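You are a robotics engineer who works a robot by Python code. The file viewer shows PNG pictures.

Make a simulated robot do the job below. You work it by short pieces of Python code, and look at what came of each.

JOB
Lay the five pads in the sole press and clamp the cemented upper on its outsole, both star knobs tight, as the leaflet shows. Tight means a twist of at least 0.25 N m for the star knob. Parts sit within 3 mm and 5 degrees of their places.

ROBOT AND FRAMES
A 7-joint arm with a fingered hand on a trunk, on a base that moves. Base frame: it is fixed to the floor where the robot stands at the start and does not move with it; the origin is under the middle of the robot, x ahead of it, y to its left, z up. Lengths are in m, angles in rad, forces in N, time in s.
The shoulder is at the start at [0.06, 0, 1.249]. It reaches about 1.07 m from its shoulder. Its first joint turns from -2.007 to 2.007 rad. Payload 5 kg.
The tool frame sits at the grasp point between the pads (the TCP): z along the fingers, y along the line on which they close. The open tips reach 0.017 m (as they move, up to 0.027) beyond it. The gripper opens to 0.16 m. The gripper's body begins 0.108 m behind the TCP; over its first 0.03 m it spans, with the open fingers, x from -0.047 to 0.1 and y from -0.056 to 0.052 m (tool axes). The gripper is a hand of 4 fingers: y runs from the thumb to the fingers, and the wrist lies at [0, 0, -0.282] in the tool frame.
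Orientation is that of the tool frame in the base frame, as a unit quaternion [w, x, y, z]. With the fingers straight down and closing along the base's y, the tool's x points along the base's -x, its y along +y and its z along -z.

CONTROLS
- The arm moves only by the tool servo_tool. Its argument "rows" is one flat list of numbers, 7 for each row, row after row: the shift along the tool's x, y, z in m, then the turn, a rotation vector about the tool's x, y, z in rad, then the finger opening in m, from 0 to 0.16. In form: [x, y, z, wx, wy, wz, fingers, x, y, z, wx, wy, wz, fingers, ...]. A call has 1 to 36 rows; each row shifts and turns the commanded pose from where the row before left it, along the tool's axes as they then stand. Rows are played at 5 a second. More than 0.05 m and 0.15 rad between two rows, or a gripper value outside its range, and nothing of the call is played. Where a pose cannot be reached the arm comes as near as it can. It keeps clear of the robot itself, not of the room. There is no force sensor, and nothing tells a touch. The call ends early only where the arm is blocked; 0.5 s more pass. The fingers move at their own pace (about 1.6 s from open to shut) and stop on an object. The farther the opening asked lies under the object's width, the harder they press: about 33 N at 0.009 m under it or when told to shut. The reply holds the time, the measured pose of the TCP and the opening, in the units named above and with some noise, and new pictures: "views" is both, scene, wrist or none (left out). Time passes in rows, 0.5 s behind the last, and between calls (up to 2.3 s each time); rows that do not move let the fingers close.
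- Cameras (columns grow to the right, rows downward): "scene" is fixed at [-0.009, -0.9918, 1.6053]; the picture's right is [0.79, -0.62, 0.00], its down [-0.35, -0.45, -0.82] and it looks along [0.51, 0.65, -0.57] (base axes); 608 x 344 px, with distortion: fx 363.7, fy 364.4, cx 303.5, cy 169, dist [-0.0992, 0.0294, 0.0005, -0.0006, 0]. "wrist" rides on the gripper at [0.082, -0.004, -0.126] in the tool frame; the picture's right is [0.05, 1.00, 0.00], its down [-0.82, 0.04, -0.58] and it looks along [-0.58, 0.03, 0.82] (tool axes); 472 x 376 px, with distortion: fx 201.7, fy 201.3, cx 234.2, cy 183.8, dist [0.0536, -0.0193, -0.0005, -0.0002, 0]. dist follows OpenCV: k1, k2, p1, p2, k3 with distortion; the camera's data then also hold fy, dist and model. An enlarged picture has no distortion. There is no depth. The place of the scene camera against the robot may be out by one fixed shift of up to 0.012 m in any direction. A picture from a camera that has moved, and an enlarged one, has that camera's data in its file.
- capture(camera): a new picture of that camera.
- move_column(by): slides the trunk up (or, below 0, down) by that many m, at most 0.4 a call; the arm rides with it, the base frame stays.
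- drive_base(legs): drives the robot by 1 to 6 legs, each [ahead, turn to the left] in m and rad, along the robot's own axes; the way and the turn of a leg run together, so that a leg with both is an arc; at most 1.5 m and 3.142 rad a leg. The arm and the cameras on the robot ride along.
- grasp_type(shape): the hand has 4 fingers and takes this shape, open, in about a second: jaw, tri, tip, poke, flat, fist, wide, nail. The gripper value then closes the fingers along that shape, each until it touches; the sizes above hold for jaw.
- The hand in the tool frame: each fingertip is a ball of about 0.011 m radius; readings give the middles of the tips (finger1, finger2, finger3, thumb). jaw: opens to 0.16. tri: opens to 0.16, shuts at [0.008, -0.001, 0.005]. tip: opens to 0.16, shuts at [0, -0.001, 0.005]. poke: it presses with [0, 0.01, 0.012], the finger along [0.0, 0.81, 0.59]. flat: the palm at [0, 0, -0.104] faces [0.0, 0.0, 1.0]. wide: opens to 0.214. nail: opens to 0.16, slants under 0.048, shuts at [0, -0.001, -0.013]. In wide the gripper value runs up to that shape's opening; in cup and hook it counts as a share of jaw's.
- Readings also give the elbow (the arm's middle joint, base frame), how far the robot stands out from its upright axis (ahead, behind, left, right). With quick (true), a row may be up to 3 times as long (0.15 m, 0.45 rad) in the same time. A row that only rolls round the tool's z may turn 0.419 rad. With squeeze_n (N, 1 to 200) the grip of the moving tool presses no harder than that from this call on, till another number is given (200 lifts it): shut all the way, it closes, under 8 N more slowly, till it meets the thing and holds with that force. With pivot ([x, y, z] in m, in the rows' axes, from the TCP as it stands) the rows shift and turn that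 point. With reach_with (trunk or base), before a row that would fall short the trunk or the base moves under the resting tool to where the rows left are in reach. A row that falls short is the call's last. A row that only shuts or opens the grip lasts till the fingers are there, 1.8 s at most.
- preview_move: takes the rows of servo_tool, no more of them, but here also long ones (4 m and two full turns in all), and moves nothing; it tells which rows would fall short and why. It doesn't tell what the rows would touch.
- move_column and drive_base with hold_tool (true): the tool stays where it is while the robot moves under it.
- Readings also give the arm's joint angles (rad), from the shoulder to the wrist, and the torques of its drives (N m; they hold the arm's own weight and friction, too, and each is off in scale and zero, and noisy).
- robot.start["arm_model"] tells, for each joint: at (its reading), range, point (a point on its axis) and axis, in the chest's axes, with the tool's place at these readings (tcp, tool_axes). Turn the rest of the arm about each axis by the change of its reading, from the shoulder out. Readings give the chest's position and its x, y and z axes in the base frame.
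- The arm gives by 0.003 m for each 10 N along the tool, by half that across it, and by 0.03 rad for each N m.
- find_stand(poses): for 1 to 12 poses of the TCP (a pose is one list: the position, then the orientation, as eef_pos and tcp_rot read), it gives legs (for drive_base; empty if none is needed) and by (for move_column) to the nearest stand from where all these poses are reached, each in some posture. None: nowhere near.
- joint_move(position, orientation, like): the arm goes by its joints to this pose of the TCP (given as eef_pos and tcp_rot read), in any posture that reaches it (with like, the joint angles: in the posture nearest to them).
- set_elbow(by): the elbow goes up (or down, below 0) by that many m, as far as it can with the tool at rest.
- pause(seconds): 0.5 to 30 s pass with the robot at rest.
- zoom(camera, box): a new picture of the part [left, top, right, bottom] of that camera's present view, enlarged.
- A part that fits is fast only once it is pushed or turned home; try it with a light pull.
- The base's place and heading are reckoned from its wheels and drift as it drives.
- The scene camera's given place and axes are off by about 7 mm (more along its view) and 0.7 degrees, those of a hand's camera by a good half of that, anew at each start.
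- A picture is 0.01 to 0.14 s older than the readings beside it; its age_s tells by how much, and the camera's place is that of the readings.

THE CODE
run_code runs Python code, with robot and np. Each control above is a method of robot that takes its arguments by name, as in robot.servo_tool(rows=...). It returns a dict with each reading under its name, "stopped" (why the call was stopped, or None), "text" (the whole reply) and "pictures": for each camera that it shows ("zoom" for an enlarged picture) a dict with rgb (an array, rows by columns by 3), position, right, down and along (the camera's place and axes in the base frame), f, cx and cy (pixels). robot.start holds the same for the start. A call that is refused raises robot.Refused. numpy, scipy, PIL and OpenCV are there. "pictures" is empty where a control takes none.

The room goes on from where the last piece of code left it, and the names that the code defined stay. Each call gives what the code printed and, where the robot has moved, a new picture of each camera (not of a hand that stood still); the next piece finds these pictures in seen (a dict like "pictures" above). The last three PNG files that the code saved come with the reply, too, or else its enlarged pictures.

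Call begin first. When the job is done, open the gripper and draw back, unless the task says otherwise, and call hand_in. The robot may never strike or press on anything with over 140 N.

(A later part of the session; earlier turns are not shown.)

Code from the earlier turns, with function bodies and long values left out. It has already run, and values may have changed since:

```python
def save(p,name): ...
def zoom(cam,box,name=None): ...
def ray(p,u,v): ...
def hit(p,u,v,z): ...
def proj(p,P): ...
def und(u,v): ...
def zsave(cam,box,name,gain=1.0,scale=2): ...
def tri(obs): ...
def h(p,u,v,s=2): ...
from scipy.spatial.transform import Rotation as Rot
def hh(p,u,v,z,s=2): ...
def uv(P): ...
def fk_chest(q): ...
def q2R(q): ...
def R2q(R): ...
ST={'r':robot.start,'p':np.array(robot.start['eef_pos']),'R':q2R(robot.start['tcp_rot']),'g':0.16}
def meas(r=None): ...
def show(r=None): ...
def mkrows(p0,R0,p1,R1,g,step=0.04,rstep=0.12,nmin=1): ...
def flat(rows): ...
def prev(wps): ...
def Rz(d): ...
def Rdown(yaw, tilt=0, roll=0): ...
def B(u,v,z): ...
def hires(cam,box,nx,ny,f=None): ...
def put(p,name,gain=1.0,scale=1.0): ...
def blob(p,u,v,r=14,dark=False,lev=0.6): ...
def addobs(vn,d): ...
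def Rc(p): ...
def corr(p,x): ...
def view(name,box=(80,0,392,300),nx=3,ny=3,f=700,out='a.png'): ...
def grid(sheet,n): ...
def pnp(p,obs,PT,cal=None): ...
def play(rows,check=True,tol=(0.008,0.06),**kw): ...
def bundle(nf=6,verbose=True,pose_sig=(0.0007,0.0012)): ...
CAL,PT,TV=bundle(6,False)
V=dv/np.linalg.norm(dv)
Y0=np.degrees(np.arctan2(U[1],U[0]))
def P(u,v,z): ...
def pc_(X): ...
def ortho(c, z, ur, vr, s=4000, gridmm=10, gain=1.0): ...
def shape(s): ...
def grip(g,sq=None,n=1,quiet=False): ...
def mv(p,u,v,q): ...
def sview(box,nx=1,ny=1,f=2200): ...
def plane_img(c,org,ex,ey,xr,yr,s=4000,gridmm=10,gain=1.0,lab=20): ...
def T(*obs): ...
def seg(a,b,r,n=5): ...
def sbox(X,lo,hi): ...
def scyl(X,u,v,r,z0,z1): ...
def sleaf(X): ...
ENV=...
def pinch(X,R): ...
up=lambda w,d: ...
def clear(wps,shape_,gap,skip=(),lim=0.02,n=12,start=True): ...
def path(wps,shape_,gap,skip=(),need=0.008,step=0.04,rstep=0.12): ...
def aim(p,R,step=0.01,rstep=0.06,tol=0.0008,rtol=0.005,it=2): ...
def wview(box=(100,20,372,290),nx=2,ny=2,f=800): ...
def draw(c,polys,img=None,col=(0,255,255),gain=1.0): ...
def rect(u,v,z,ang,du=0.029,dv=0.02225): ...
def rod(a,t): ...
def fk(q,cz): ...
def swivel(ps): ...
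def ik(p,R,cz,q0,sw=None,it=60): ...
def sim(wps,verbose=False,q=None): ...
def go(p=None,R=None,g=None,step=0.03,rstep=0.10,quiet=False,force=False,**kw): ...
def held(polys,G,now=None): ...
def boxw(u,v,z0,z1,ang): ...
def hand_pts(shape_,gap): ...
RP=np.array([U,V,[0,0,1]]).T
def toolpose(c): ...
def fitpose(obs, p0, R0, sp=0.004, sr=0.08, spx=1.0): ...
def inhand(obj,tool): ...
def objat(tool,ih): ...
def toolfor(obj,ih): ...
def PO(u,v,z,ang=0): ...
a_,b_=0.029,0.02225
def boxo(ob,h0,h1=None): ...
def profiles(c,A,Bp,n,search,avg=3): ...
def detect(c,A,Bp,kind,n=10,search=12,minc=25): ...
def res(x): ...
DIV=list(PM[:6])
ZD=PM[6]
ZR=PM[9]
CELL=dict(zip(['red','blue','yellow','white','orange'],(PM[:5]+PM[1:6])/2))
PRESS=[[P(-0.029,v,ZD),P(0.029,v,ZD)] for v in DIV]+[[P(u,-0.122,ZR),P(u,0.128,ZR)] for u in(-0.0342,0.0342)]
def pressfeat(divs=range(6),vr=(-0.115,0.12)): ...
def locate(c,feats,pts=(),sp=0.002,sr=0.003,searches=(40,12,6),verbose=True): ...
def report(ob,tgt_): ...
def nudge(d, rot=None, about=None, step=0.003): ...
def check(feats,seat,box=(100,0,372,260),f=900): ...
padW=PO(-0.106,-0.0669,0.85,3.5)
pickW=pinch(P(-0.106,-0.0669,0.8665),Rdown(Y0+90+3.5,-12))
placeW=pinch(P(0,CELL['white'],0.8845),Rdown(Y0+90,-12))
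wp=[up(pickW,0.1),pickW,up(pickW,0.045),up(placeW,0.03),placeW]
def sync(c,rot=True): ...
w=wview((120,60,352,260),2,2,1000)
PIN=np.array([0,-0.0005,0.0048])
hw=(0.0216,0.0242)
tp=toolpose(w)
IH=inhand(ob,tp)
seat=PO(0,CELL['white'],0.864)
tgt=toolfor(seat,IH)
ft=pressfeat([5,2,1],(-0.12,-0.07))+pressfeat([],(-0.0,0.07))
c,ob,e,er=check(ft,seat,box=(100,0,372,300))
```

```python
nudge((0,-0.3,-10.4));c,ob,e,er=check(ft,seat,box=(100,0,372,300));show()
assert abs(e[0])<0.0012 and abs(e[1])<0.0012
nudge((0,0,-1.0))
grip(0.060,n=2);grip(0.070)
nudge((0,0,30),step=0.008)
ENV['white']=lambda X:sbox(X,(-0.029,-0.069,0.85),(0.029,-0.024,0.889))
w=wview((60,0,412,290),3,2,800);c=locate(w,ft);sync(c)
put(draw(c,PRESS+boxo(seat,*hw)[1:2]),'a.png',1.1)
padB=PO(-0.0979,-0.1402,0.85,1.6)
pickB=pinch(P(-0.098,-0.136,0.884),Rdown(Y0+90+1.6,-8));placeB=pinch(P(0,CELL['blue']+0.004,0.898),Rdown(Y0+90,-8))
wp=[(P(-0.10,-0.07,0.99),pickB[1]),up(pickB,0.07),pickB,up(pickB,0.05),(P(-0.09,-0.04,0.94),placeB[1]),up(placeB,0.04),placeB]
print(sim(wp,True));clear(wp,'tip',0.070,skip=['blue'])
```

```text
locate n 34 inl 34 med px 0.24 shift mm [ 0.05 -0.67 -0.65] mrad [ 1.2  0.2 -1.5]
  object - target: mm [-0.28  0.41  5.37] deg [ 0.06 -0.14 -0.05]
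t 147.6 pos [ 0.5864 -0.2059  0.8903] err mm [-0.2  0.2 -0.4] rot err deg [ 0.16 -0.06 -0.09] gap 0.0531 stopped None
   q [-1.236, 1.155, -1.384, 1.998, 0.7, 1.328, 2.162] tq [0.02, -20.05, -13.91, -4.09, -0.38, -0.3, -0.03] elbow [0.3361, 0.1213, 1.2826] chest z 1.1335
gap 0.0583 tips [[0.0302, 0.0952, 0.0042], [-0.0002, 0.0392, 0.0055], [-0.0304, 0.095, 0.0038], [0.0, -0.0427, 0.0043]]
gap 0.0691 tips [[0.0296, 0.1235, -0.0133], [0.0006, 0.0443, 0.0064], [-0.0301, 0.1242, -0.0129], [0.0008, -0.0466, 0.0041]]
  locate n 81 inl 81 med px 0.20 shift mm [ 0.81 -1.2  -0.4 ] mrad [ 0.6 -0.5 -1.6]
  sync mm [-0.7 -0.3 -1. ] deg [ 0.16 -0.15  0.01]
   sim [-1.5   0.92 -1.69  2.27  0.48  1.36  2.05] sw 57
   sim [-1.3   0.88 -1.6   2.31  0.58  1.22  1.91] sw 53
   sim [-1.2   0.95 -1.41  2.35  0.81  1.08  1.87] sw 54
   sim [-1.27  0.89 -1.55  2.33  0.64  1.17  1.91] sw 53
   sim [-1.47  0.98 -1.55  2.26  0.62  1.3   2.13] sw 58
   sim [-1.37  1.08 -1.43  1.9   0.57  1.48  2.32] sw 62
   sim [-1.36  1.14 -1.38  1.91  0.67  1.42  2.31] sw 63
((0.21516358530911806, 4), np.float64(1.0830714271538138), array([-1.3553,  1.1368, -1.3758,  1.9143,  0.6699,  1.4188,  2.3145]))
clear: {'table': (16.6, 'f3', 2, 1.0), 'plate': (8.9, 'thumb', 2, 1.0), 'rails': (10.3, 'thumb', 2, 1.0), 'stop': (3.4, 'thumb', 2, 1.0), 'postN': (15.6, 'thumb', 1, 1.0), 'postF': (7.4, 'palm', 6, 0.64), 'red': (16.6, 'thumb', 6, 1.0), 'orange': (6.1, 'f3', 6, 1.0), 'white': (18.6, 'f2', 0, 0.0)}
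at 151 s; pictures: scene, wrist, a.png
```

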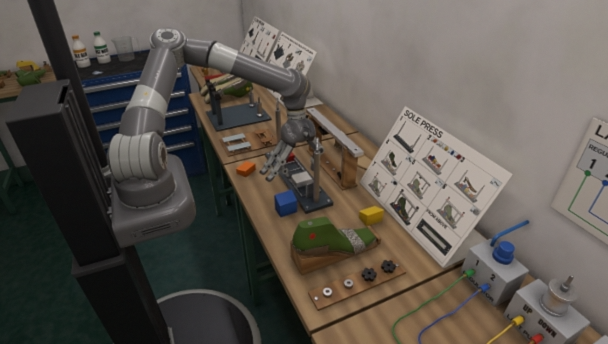

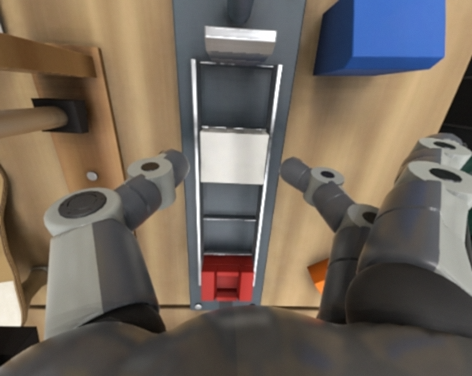

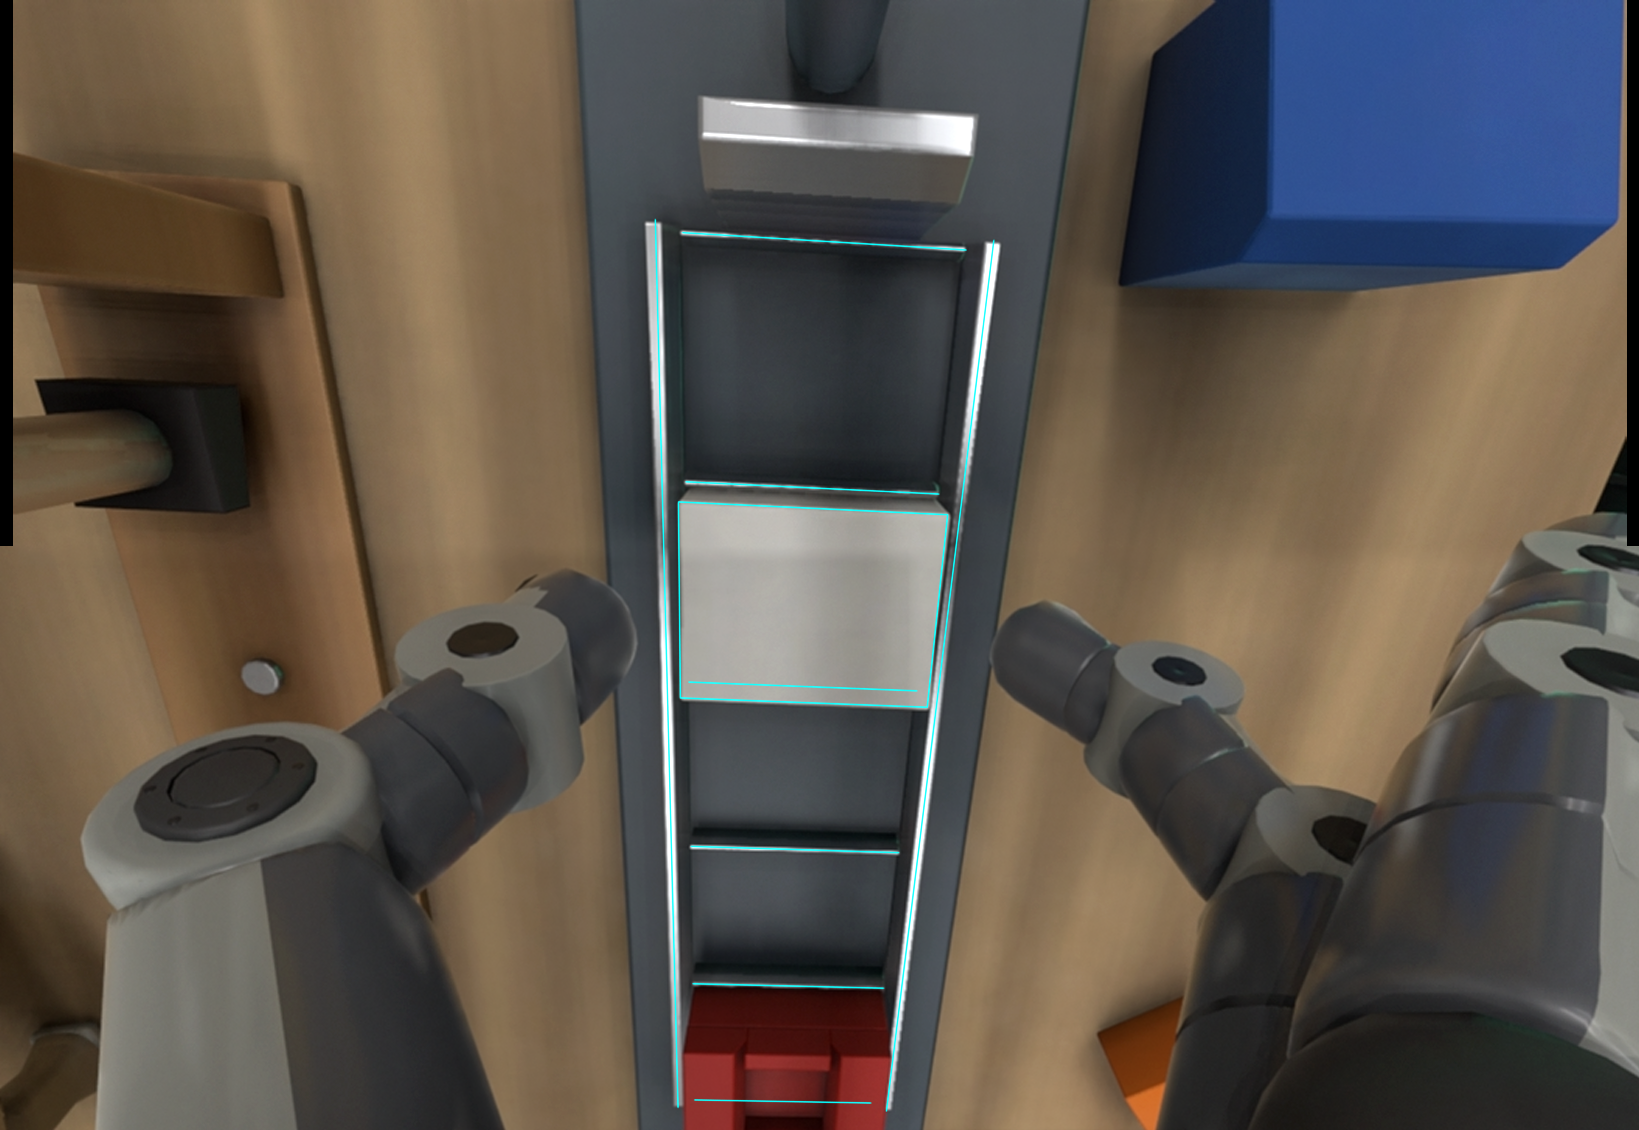

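```python
pickB=pinch(P(-0.098,-0.1375,0.895),Rdown(Y0+90+1.6,-4));placeB=pinch(P(0,CELL['blue']+0.003,0.909),Rdown(Y0+90,-4))
wp=[(P(-0.10,-0.07,0.99),pickB[1]),up(pickB,0.07),pickB,up(pickB,0.05),(P(-0.09,-0.04,0.955),placeB[1]),up(placeB,0.045),placeB]
print(sim(wp));assert clear(wp,'tip',0.070,skip=['blue'])>0.005
go(*wp[0],step=0.02,quiet=True);go(*wp[1],step=0.015,quiet=True);go(*up(pickB,0.04),step=0.008)
w=wview((60,0,372,290),2,2,700);c=locate(w,pressfeat([5],(-0.12,-0.07))+[(P(-0.049,-0.18,0.864),P(-0.049,-0.05,0.864),'edge',8)],pts=[]);
put(draw(w,PRESS+boxo(padB,0.046,0.068)),'a.png',1.3)
tp=toolpose(w);print('pinch',pc_(tp[0]+tp[1]@PIN))
```

```text
((0.2214054163535848, 4), np.float64(1.1178381256387662), array([-1.332 ,  1.0827, -1.377 ,  1.9356,  0.6854,  1.4283,  2.2614]))
clear: {'plate': (19.9, 'thumb', 2, 1.0), 'rails': (18.3, 'thumb', 2, 1.0), 'stop': (8.1, 'thumb', 2, 1.0), 'postN': (11.5, 'thumb', 1, 1.0), 'postF': (18.2, 'palm', 6, 1.0), 'orange': (18.2, 'f3', 6, 1.0), 'white': (18.6, 'f2', 0, 0.0)}
t 155.6 pos [ 0.4692 -0.2714  0.9406] err mm [-1.1  2.1  0.8] rot err deg [-0.21  0.28  0.02] gap 0.0692 stopped None
   q [-1.225, 0.85, -1.536, 2.323, 0.634, 1.203, 1.859] tq [-0.49, -13.53, -9.58, -6.24, -0.16, -0.13, -0.06] elbow [0.3079, 0.0657, 1.3897] chest z 1.1337
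   predicted [-1.22  0.84 -1.53  2.32  0.64  1.19  1.86]
  locate n 24 inl 21 med px 0.17 shift mm [-1.1  -1.73  1.76] mrad [-0.2 -0.2 -0.3]
pinch [-0.0993 -0.1359  0.9364]
at 156 s; pictures: scene, wrist, a.png
```

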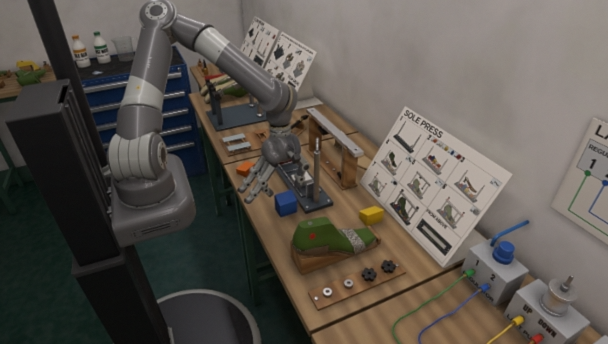

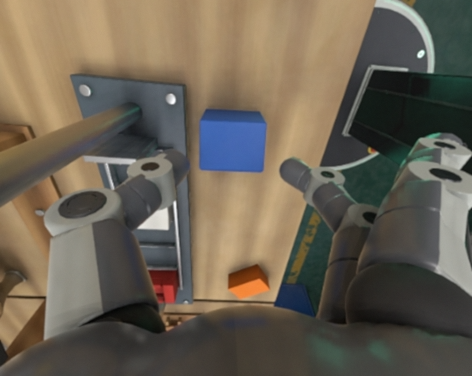

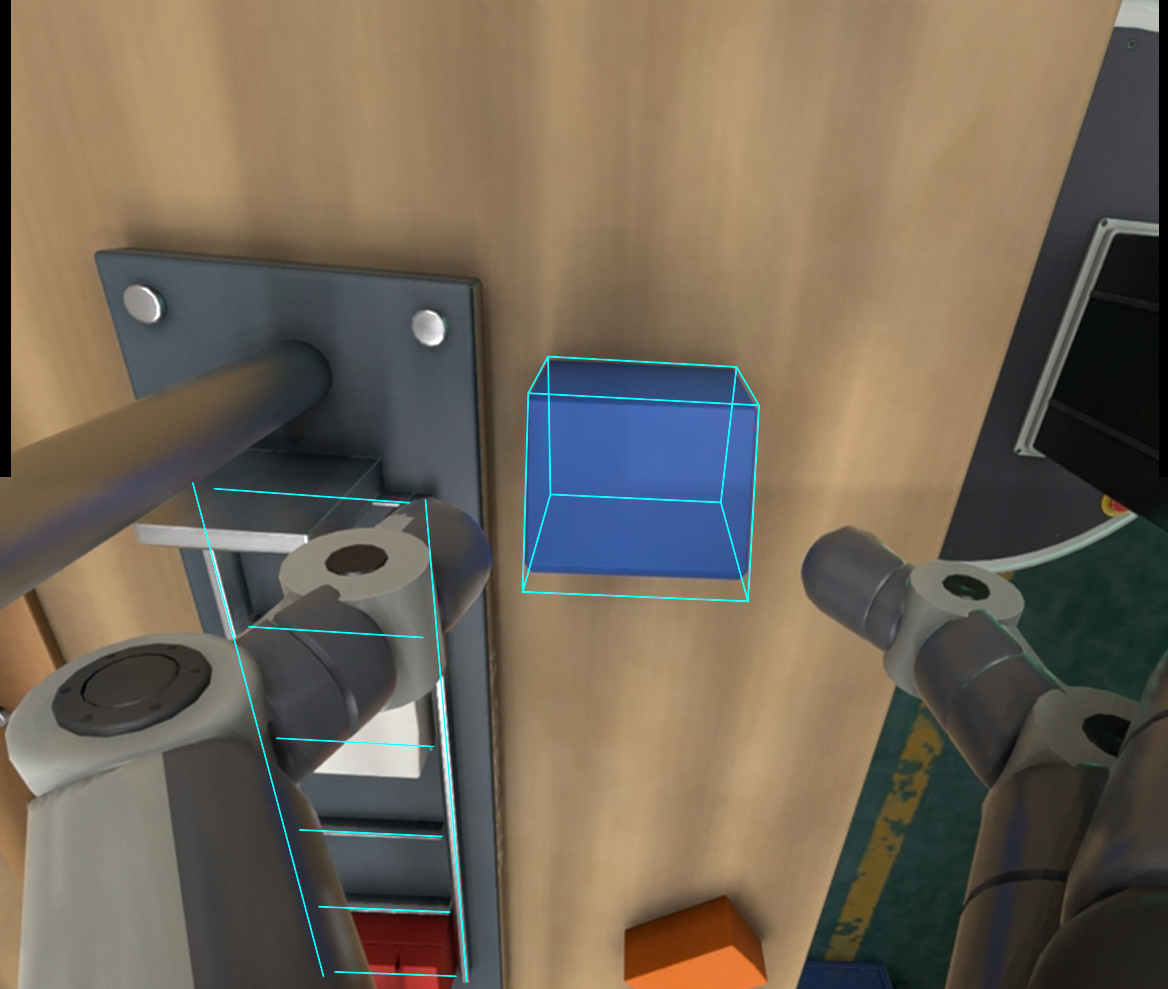

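```python
c=locate(w,pressfeat([1,2],(-0.02,0.1)),pts=[(PT['NF'],blob(w,428,327,r=24,lev=0.5)),(PT['NB'],blob(w,142,302,r=26,lev=0.5))],searches=(12,6))
sync(c)
padB=fitpose([(c,(a_,-b_,.046),(528,399)),(c,(-a_,-b_,.046),(756,408)),(c,(a_,-b_,0),(549,360)),(c,(-a_,-b_,0),(735,370))],*padB,sp=0.001,sr=0.01,spx=1.5)
print('top edge',T((c,524,570),('v13',775,932+0)) ,T((c,745,579),('v14',260,431),('v15',252,350)))
go(*pickB,step=0.005)
grip(0.060); grip(0.045,sq=12,n=2)
IH=inhand(padB,(ST['p'],ST['R']))
go(*up(pickB,0.03),step=0.006)
w=wview((120,60,352,260),2,2,1000);put(draw(w,boxo(objat(toolpose(w),IH),0.046,0.068)),'a.png',1.3)
print(ST['r']['fingertips'])
```

```text
locate n 31 inl 31 med px 0.08 shift mm [-0.42 -1.06 -0.75] mrad [ 1.3  1.  -1.5]
  sync mm [-1.8  0.8  0.8] deg [-0.12  0.3  -0.19]
  fit shift(press) mm [-0.6  0.4 -0.8] rot deg [-0.01  0.17  0.23] res px [-0.6 -0.9  1.2  0.9 -1.6  0.4  0.5 -0.3]
top edge (array([ -73.8, -123.2,  913. ]), array([4., 4.])) (array([-127.5, -123.8,  912.8]), array([0.4, 0.5, 0.7]))
t 157.7 pos [ 0.4713 -0.2734  0.9015] err mm [1.  0.1 1.7] rot err deg [-0.11 -0.38 -0.03] gap 0.0692 stopped None
   q [-1.152, 0.892, -1.421, 2.346, 0.784, 1.121, 1.81] tq [-0.19, -14.55, -10.0, -5.44, -0.03, -0.14, -0.05] elbow [0.3282, 0.0607, 1.3717] chest z 1.1336
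   predicted [-1.15  0.89 -1.42  2.34  0.78  1.12  1.81]
gap 0.0597 tips [[0.0296, 0.1197, -0.0116], [0.0007, 0.0396, 0.0054], [-0.0291, 0.1231, -0.0127], [-0.0001, -0.0425, 0.0039]]
gap 0.0532 tips [[0.0298, 0.106, 0.0009], [0.0001, 0.0373, 0.0051], [-0.0296, 0.1082, -0.0019], [0.0, -0.0387, 0.0045]]
t 161.3 pos [ 0.4729 -0.2741  0.9308] err mm [ 2.6 -0.6  1. ] rot err deg [-0.11 -0.38 -0.03] gap 0.0531 stopped None
   q [-1.203, 0.859, -1.506, 2.332, 0.686, 1.175, 1.838] tq [0.26, -13.48, -9.69, -6.51, -0.18, -0.11, 0.04] elbow [0.3121, 0.0606, 1.3875] chest z 1.1336
   predicted [-1.2   0.86 -1.5   2.33  0.67  1.18  1.84]
[[0.0301, 0.105, 0.0008], [0.0001, 0.0373, 0.0051], [-0.0305, 0.0939, 0.004], [0.0, -0.0387, 0.0045]]
at 161 s; pictures: scene, wrist, a.png
```

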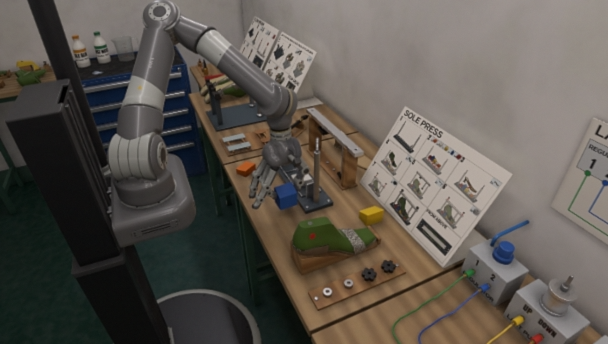

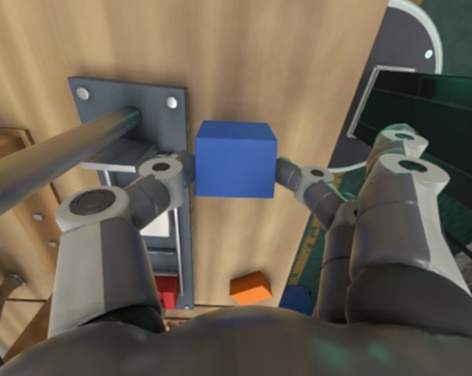

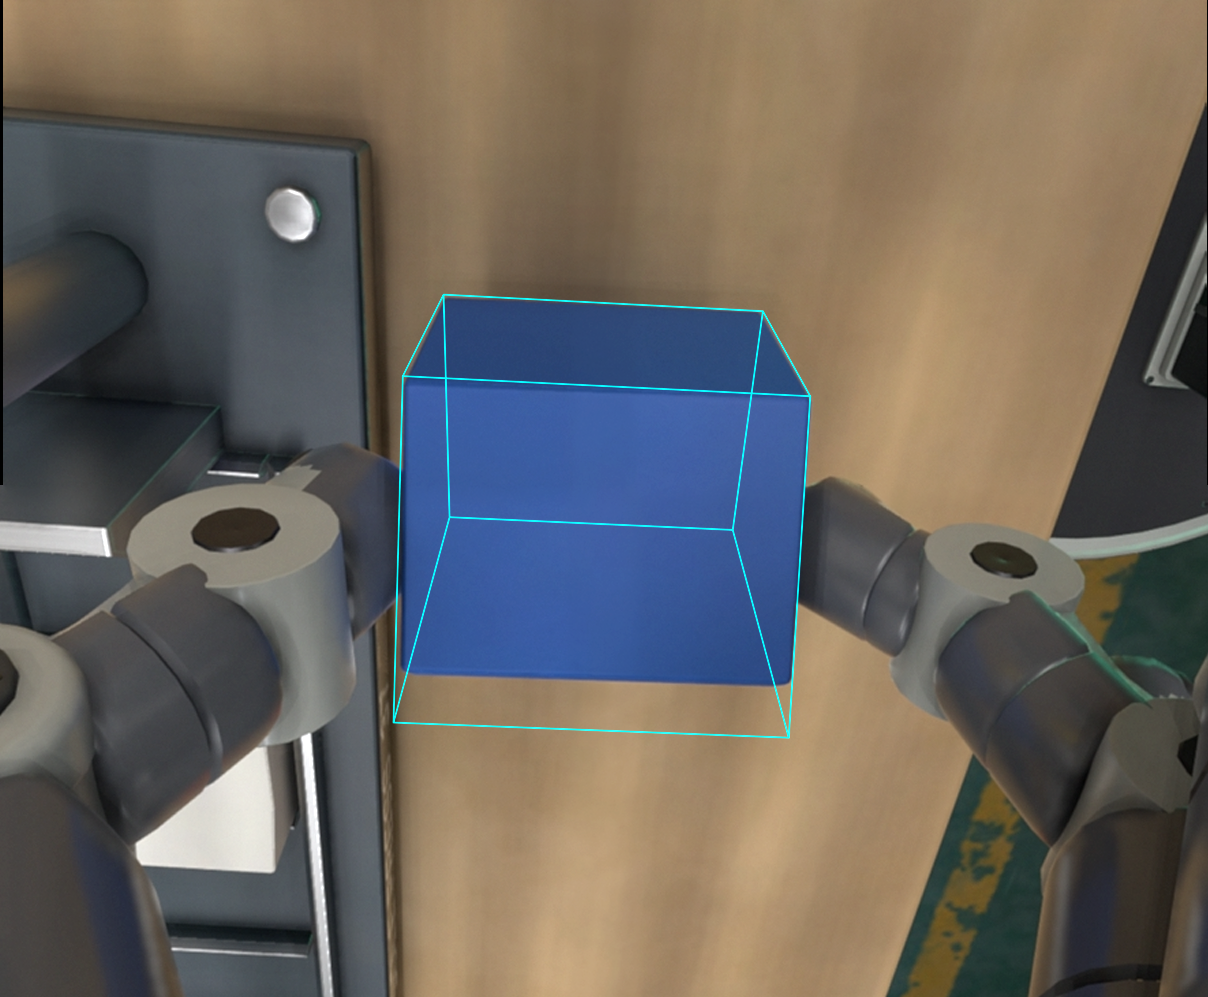

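```python
tp=toolpose(w)
ob=fitpose([(w,(a_,-b_,0),(445,298)),(w,(-a_,-b_,0),(762,313)),(w,(a_,-b_,.046),(403,381)),(w,(-a_,-b_,.046),(809,401)),(w,(a_,.0165,.063),(401,674)),(w,(-a_,.0165,.063),(791,686))],*objat(tp,IH),sp=0.002,spx=2)
IH=inhand(ob,tp)
seat=PO(0,CELL['blue'],0.864);tgt=toolfor(seat,IH)
wp=[up(pickB,0.055),(P(-0.09,-0.03,0.96),tgt[1]),up(tgt,0.045)]
path(wp,'tip',0.055,skip=['blue'],step=0.012,rstep=0.05)
go(*up(tgt,0.016),step=0.005)
ft=pressfeat([3,2],(-0.06,0.02))
c,ob,e,er=check(ft,seat,box=(100,0,372,300));put(draw(c,PRESS+boxo(ob,0.046,0.068)),'a.png',1.2)
s=sview((245,140,325,195));put(draw(s,boxo(ob,0.046,0.068),gain=1.4),'b.png',scale=2)
```

```text
fit shift(press) mm [-0.3  0.6 -0.6] rot deg [-0.25 -0.07  0.35] res px [-0.8  0.3  0.3 -0.3  1.4  0.8  0.5 -1.9 -0.4 -0.1 -1.2  1.2]
clear: {'postN': (13.7, 'thumb', 0, 0.0)}
t 167.4 pos [ 0.6094 -0.1088  0.9595] err mm [ 0.4  0.6 -0.7] rot err deg [-0.09 -0.07  0.52] gap 0.0529 stopped None
   q [-1.354, 1.023, -1.449, 1.911, 0.581, 1.501, 2.262] tq [0.58, -19.88, -12.91, -6.66, -0.17, -0.07, -0.05] elbow [0.2893, 0.1214, 1.3317] chest z 1.1332
t 169.0 pos [ 0.6108 -0.1083  0.931 ] err mm [ 1.8  1.1 -0.2] rot err deg [-0.09 -0.07  0.52] gap 0.0529 stopped None
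   q [-1.34, 1.063, -1.408, 1.929, 0.651, 1.459, 2.257] tq [-0.65, -20.44, -13.87, -5.2, -0.11, -0.18, -0.01] elbow [0.3007, 0.1301, 1.3131] chest z 1.1332
   predicted [-1.34  1.06 -1.41  1.93  0.65  1.46  2.26]
  locate n 13 inl 13 med px 0.16 shift mm [-0.   -0.86 -0.51] mrad [-0.4  0.  -0.4]
  object - target: mm [-0.07  0.73 16.11] deg [ 0.03 -0.03  0.42]
at 169 s; pictures: scene, wrist, a.png, b.png
```

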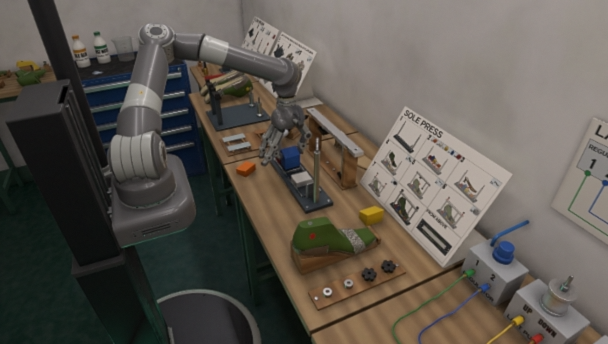

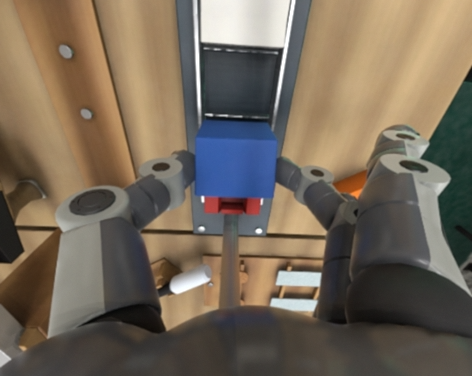

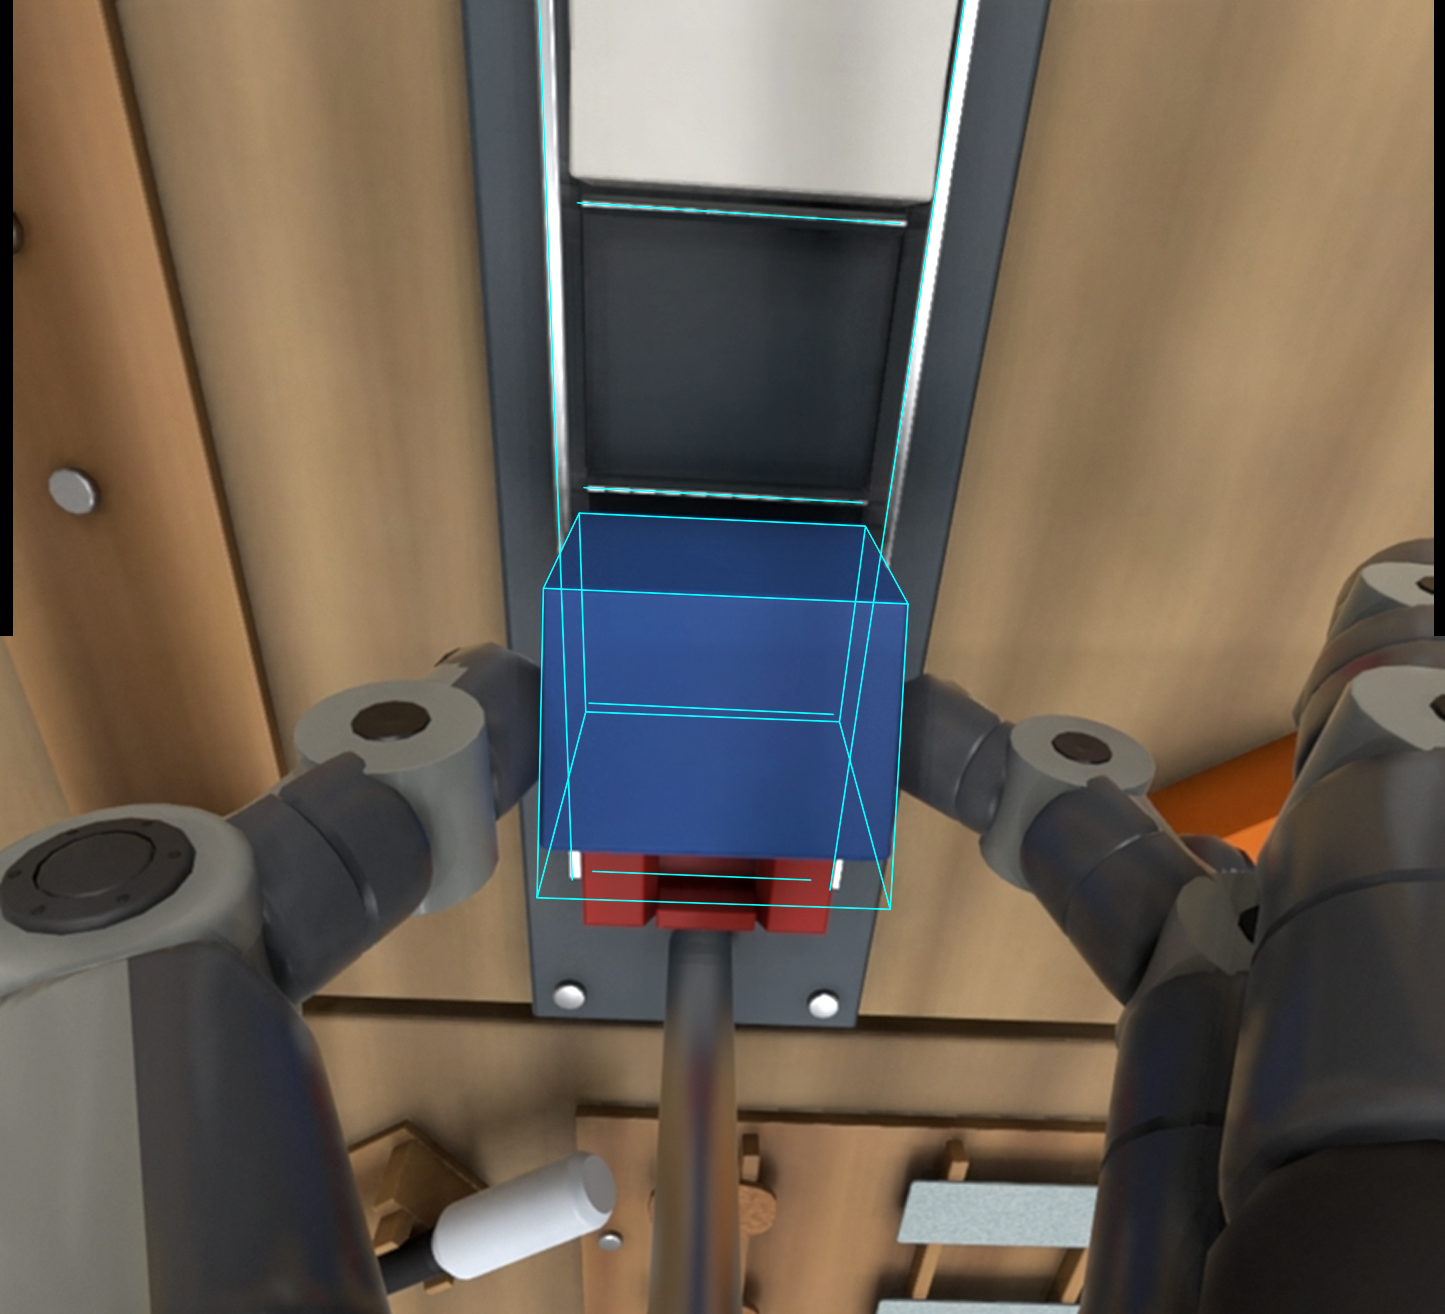

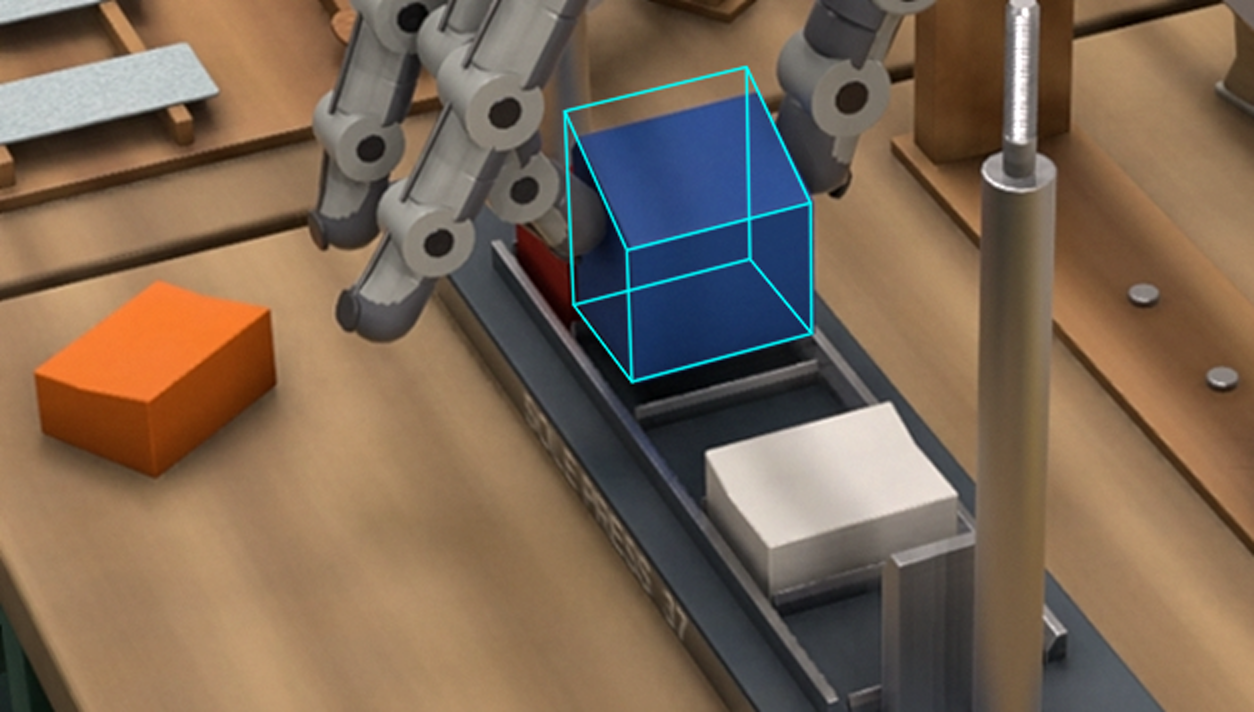

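```python
_det=detect
def detect(c,A,Bp,kind,n=10,search=12,minc=25):
    if kind=='ridge' and np.linalg.norm(np.array(Bp)-A)>1e-6 and abs((np.array(Bp)-A)@V)>0.01:
        d=np.linalg.norm((np.array(A)+Bp)/2-c['position']);search=search+int(0.003*c['f']/d)
    return _det(c,A,Bp,kind,n,search,minc)
c,ob,e,er=check(ft,seat,box=(100,0,372,300))
nudge((-e[0]*1000,-e[1]*1000,-9),rot=(0,0,-np.degrees(er[2])*0.7));c,ob,e,er=check(ft,seat,box=(100,0,372,300))
assert abs(e[0])<0.0012 and abs(e[1])<0.0012
nudge((-e[0]*600,-e[1]*600,-(e[2]*1000-0.7)),step=0.002);c,ob,e,er=check(ft,seat,box=(100,0,372,300));show()
put(draw(c,PRESS+boxo(ob,0.046,0.068)),'a.png',1.2,0.7)
grip(0.060,n=2);grip(0.072)
nudge((0,0,45),step=0.008)
ENV['blue']=lambda X:sbox(X,(-0.029,0.029,0.85),(0.029,0.075,0.928))
w=wview((60,0,412,290),3,2,800);c=locate(w,ft);sync(c)
put(draw(c,PRESS+boxo(seat,0.046,0.068)),'b.png',1.1,0.7)
```

```text
locate n 53 inl 53 med px 0.13 shift mm [ 0.92 -0.86 -0.94] mrad [-0.2 -0.4  0.7]
  object - target: mm [ 0.85  0.77 15.7 ] deg [ 0.04 -0.05  0.48]
  locate n 52 inl 52 med px 0.10 shift mm [-0.11 -0.31 -0.51] mrad [ 0.2 -0.  -0.2]
  object - target: mm [0.51 0.23 6.63] deg [ 0.04 -0.08  0.03]
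  locate n 52 inl 52 med px 0.09 shift mm [ 2.36 -0.83 -0.39] mrad [ 0.1 -1.  -0.4]
  object - target: mm [ 0.1  -0.62  1.49] deg [ 0.07 -0.05  0.05]
t 171.0 pos [ 0.6076 -0.1104  0.9165] err mm [-0.1 -0.4  0.3] rot err deg [-0.   -0.02  0.28] gap 0.0529 stopped None
   q [-1.333, 1.084, -1.391, 1.939, 0.686, 1.44, 2.257] tq [0.23, -20.55, -13.15, -4.44, -0.6, -0.07, -0.05] elbow [0.3059, 0.1316, 1.3063] chest z 1.1332
gap 0.0582 tips [[0.03, 0.1056, -0.0004], [0.0001, 0.0404, 0.0058], [-0.0305, 0.0952, 0.0038], [-0.0006, -0.0425, 0.0044]]
gap 0.0709 tips [[0.0299, 0.1216, -0.0129], [-0.0008, 0.0459, 0.0059], [-0.0303, 0.124, -0.0142], [0.0009, -0.0482, 0.0041]]
  locate n 57 inl 57 med px 0.09 shift mm [ 0.85 -0.63 -0.1 ] mrad [-0.1 -0.4 -0.1]
  sync mm [0.5 1.5 0.2] deg [ 0.07 -0.11  0.38]
at 174 s; pictures: scene, wrist, a.png, b.png
```

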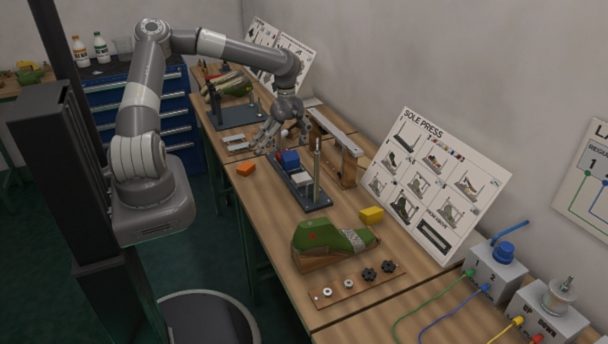

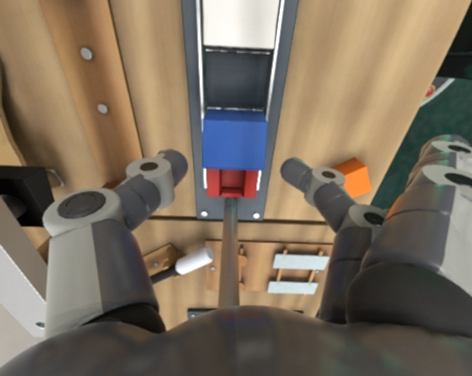

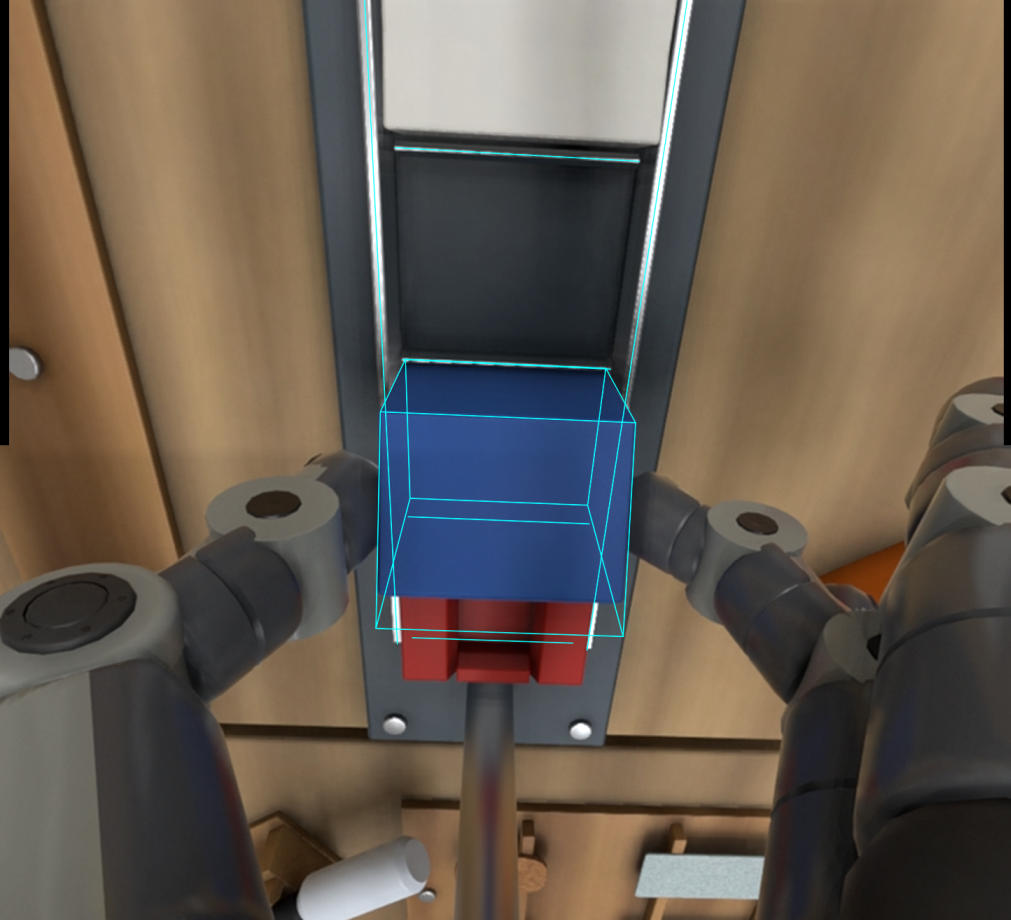

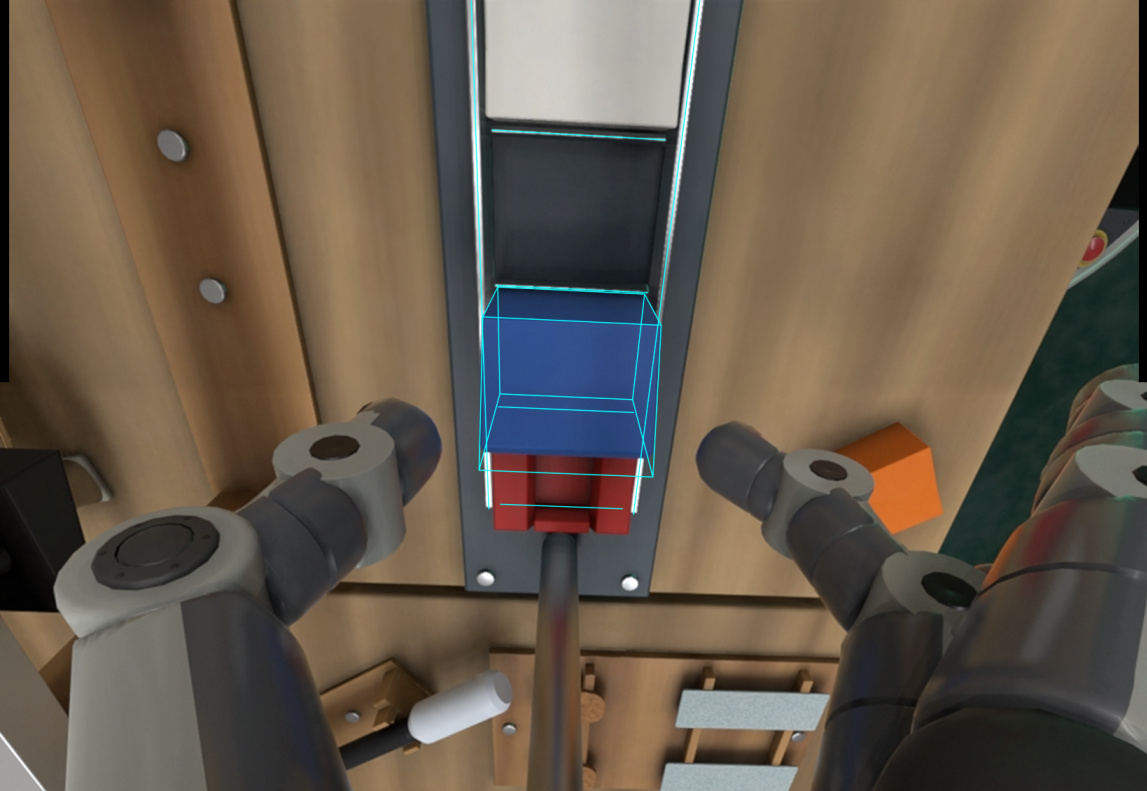

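```python
padO=PO(-0.1464,0.119,0.85,33.2)
for tl in (-28,-33):
    pickO=pinch(P(-0.1464,0.119,0.8672),Rdown(Y0+90+33.2,tl));placeO=pinch(P(0,CELL['orange'],0.886),Rdown(Y0+90,tl))
    wp=[(P(-0.10,0.06,0.99),Rdown(Y0+100,-10)),up(pickO,0.06),pickO,up(pickO,0.05),(P(-0.12,-0.08,0.94),placeO[1]),up(placeO,0.04),placeO]
    print(sim(wp,True));clear(wp,'tip',0.068,skip=['orange'])
```

```text
sim [-1.72  0.97 -1.63  2.15  0.46  1.44  2.23] sw 60
   sim [-2.06  1.23 -1.53  2.21  0.54  1.23  2.27] sw 71
   sim [-2.03  1.3  -1.4   2.22  0.7   1.15  2.29] sw 72
   sim [-2.06  1.24 -1.51  2.21  0.57  1.22  2.28] sw 71
   sim [-1.62  1.22 -1.58  2.31  0.51  1.25  2.29] sw 71
   sim [-1.3   1.25 -1.48  1.98  0.51  1.29  2.29] sw 72
   sim [-1.29  1.31 -1.41  1.99  0.6   1.24  2.31] sw 72
((-0.11012101357057391, 1), np.float64(1.148435661884379), array([-1.2869,  1.3054, -1.4116,  1.9862,  0.6042,  1.2352,  2.3062]))
clear: {'table': (5.1, 'f2', 2, 1.0), 'plate': (9.9, 'f2', 6, 1.0), 'rails': (4.0, 'f2', 6, 1.0), 'stop': (17.3, 'thumb', 5, 0.82), 'postN': (16.7, 'cam', 6, 0.64), 'white': (19.2, 'thumb', 6, 1.0)}
   sim [-1.72  0.97 -1.63  2.15  0.46  1.44  2.23] sw 60
   sim [-2.1   1.29 -1.52  2.19  0.51  1.25  2.33] sw 75
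   sim [-2.07  1.37 -1.4   2.19  0.66  1.17  2.35] sw 75
   sim [-2.09  1.31 -1.5   2.19  0.53  1.23  2.33] sw 75
   sim [-1.65  1.29 -1.57  2.28  0.48  1.27  2.34] sw 75
   sim [-1.33  1.32 -1.48  1.96  0.48  1.3   2.34] sw 75
   sim [-1.32  1.37 -1.42  1.96  0.56  1.25  2.36] sw 76
((-0.14037358910501352, 1), np.float64(1.1692916557913384), array([-1.32  ,  1.3729, -1.4227,  1.9641,  0.5648,  1.2502,  2.3638]))
clear: {'table': (5.2, 'f2', 2, 1.0), 'plate': (10.0, 'f2', 6, 1.0), 'rails': (4.0, 'f2', 6, 1.0), 'stop': (17.3, 'thumb', 5, 0.82), 'white': (18.8, 'thumb', 6, 1.0)}
at 174 s; pictures: none, as the robot has not moved
```

```python
pickO=pinch(P(-0.1464,0.119,0.8672),Rdown(Y0+90+33.2,8));midO=pinch(P(-0.125,-0.05,0.8672),Rdown(Y0+90,8))
wp=[(P(-0.10,0.07,0.99),Rdown(Y0+105,4)),up(pickO,0.06),pickO,up(pickO,0.03),up(midO,0.03),midO]
print(sim(wp,True));clear(wp,'tip',0.070,skip=['orange'])
```

```text
sim [-1.63  0.79 -1.58  2.18  0.54  1.42  2.03] sw 49
   sim [-1.66  0.75 -1.4   2.27  0.68  1.29  1.81] sw 43
   sim [-1.56  0.84 -1.24  2.29  0.87  1.21  1.73] sw 45
   sim [-1.61  0.79 -1.32  2.28  0.78  1.24  1.78] sw 44
   sim [-1.27  0.81 -1.43  2.42  0.83  1.25  1.81] sw 46
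   sim [-1.21  0.85 -1.33  2.43  0.94  1.21  1.76] sw 47
((0.1381750792212344, 4), np.float64(1.2052862287058244), array([-1.2087,  0.8519, -1.331 ,  2.4275,  0.941 ,  1.2082,  1.7569]))
clear: {'table': (5.0, 'f2', 2, 1.0), 'plate': (17.3, 'thumb', 5, 1.0)}
at 174 s; pictures: none, as the robot has not moved
```

```python
go(*wp[0],step=0.02,rstep=0.06,quiet=True);go(*wp[1],step=0.015,rstep=0.06,quiet=True);go(*up(pickO,0.025),step=0.008)
ho=(0.0262,0.0216)
w=wview((60,0,372,290),2,2,700)
put(draw(w,PRESS+boxo(padO,*ho)),'a.png',1.1)
tp=toolpose(w);print('pinch',pc_(tp[0]+tp[1]@PIN))
```

```text
t 179.0 pos [ 0.4798 -0.0151  0.8979] err mm [-0.5 -1.2  0.9] rot err deg [-0.03  0.12  0.07] gap 0.0709 stopped None
   q [-1.602, 0.81, -1.314, 2.283, 0.792, 1.246, 1.758] tq [-0.25, -15.46, -9.32, -5.86, 0.03, 0.32, 0.07] elbow [0.2082, 0.1137, 1.3927] chest z 1.132
   predicted [-1.61  0.81 -1.31  2.28  0.79  1.25  1.76]
pinch [-0.1476  0.1187  0.8929]
at 179 s; pictures: scene, wrist, a.png
```

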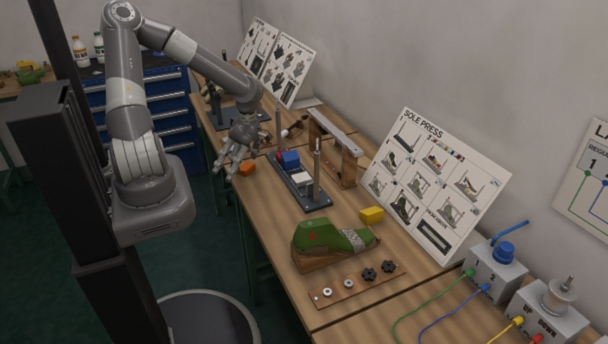

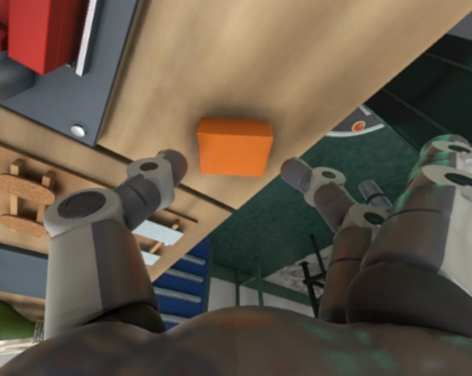

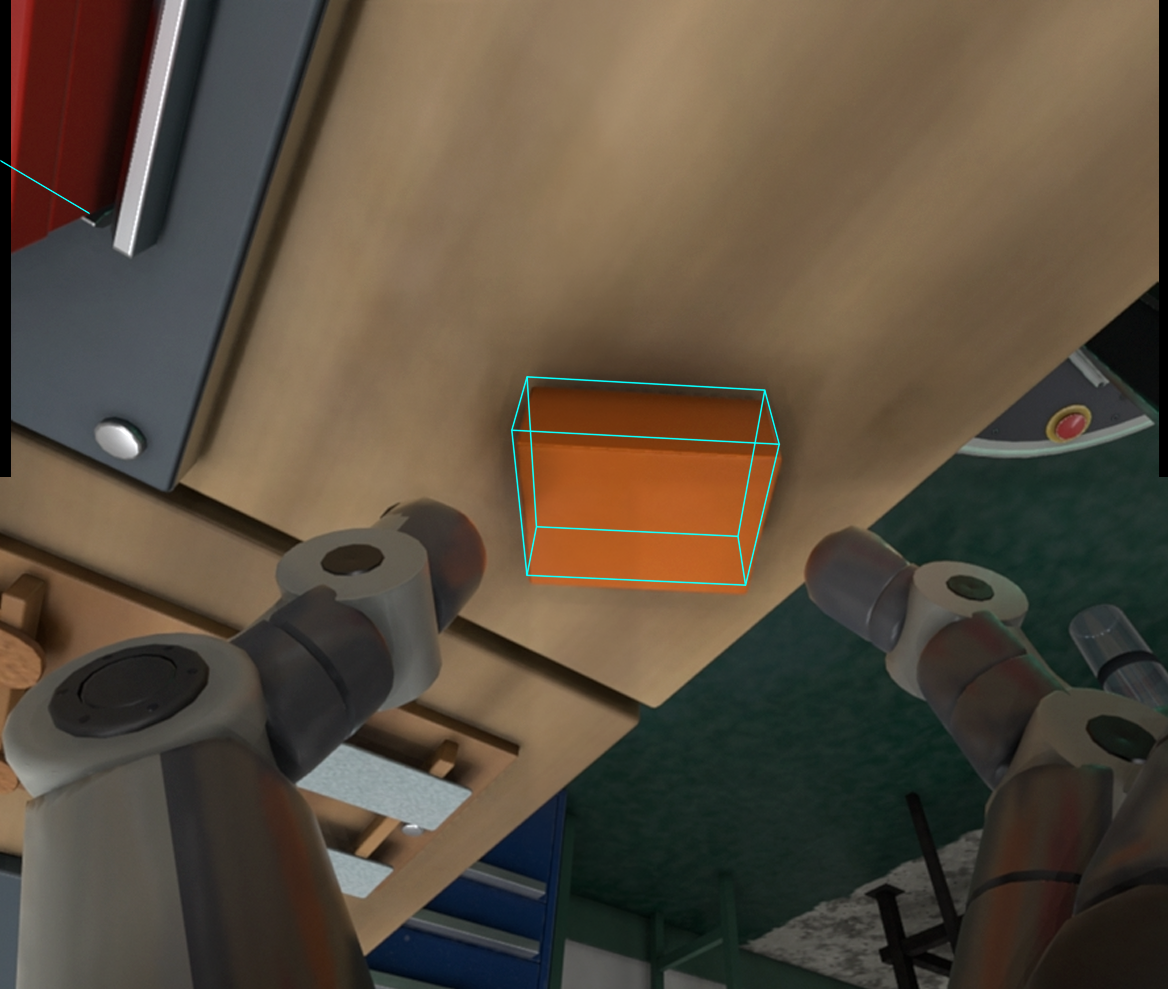

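```python
c=locate(w,[(P(-0.0342,0.085,ZR),P(-0.0342,0.125,ZR),'ridge',10)],pts=[(PT['FF'],(120,437))],searches=(20,8))
padO=fitpose([(c,(a_,-b_,ho[0]),(515,443)),(c,(-a_,-b_,ho[0]),(781,457)),(c,(a_,b_,ho[1]),(530,584)),(c,(-a_,b_,ho[1]),(747,593)),(c,(a_,-b_,0),(530,388)),(c,(-a_,-b_,0),(766,400))],*padO,sp=0.001,sr=0.01,spx=1.5)
sync(c)
x=pc_(padO[0]);pickO=pinch(P(x[0],x[1],x[2]+0.0172),Rdown(Y0+90+33.2,8))
go(*pickO,step=0.005)
grip(0.060); grip(0.045,sq=10,n=2)
IH=inhand(padO,(ST['p'],ST['R']))
go(*up(pickO,0.03),step=0.006,quiet=True)
mid=PO(-0.125,-0.05,0.85,0);tgt=toolfor(mid,IH)
go(*up(tgt,0.03),step=0.015,rstep=0.06,quiet=True);go(*up(tgt,0.006),step=0.006)
w=wview((60,0,372,290),2,2,700);put(draw(w,PRESS+boxo(objat(toolpose(w),IH),*ho)),'a.png',1.1)
```

```text
locate n 9 inl 9 med px 0.36 shift mm [ 1.21 -0.47 -0.1 ] mrad [-0.4 -0.4  0.2]
  fit shift(press) mm [-0.7  1.   0.7] rot deg [-0.29 -0.25  0.08] res px [ 0.2 -0.2 -0.2 -0.8 -0.1 -0.   0.   0.3 -0.1 -0.2  0.2  0.4]
  sync mm [ 0.1 -0.9  0.6] deg [-0.04  0.11  0.02]
t 180.5 pos [ 0.4792 -0.0124  0.8727] err mm [-0.7  0.4  0.1] rot err deg [ 0.   -0.04  0.06] gap 0.0709 stopped None
   q [-1.566, 0.852, -1.25, 2.285, 0.873, 1.216, 1.728] tq [-0.22, -15.64, -9.14, -5.67, 0.11, 0.21, 0.1] elbow [0.2209, 0.1246, 1.3807] chest z 1.132
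   predicted [-1.57  0.85 -1.25  2.29  0.87  1.22  1.73]
gap 0.0598 tips [[0.0307, 0.1248, -0.0149], [0.0004, 0.0398, 0.0053], [-0.0299, 0.1227, -0.0123], [0.0005, -0.0416, 0.0045]]
gap 0.0525 tips [[0.0301, 0.1086, -0.0024], [-0.0003, 0.0368, 0.0059], [-0.0303, 0.1088, -0.003], [-0.0005, -0.0393, 0.0042]]
t 188.3 pos [ 0.4618 -0.1826  0.8782] err mm [-1.4  0.7  0.3] rot err deg [ 0.1  -0.08 -0.19] gap 0.0525 stopped None
   q [-1.222, 0.848, -1.356, 2.429, 0.923, 1.229, 1.756] tq [0.65, -14.06, -8.55, -5.22, 0.17, 0.32, -0.05] elbow [0.3094, 0.0705, 1.3826] chest z 1.132
   predicted [-1.22  0.85 -1.36  2.43  0.92  1.23  1.76]
at 188 s; pictures: scene, wrist, a.png
```

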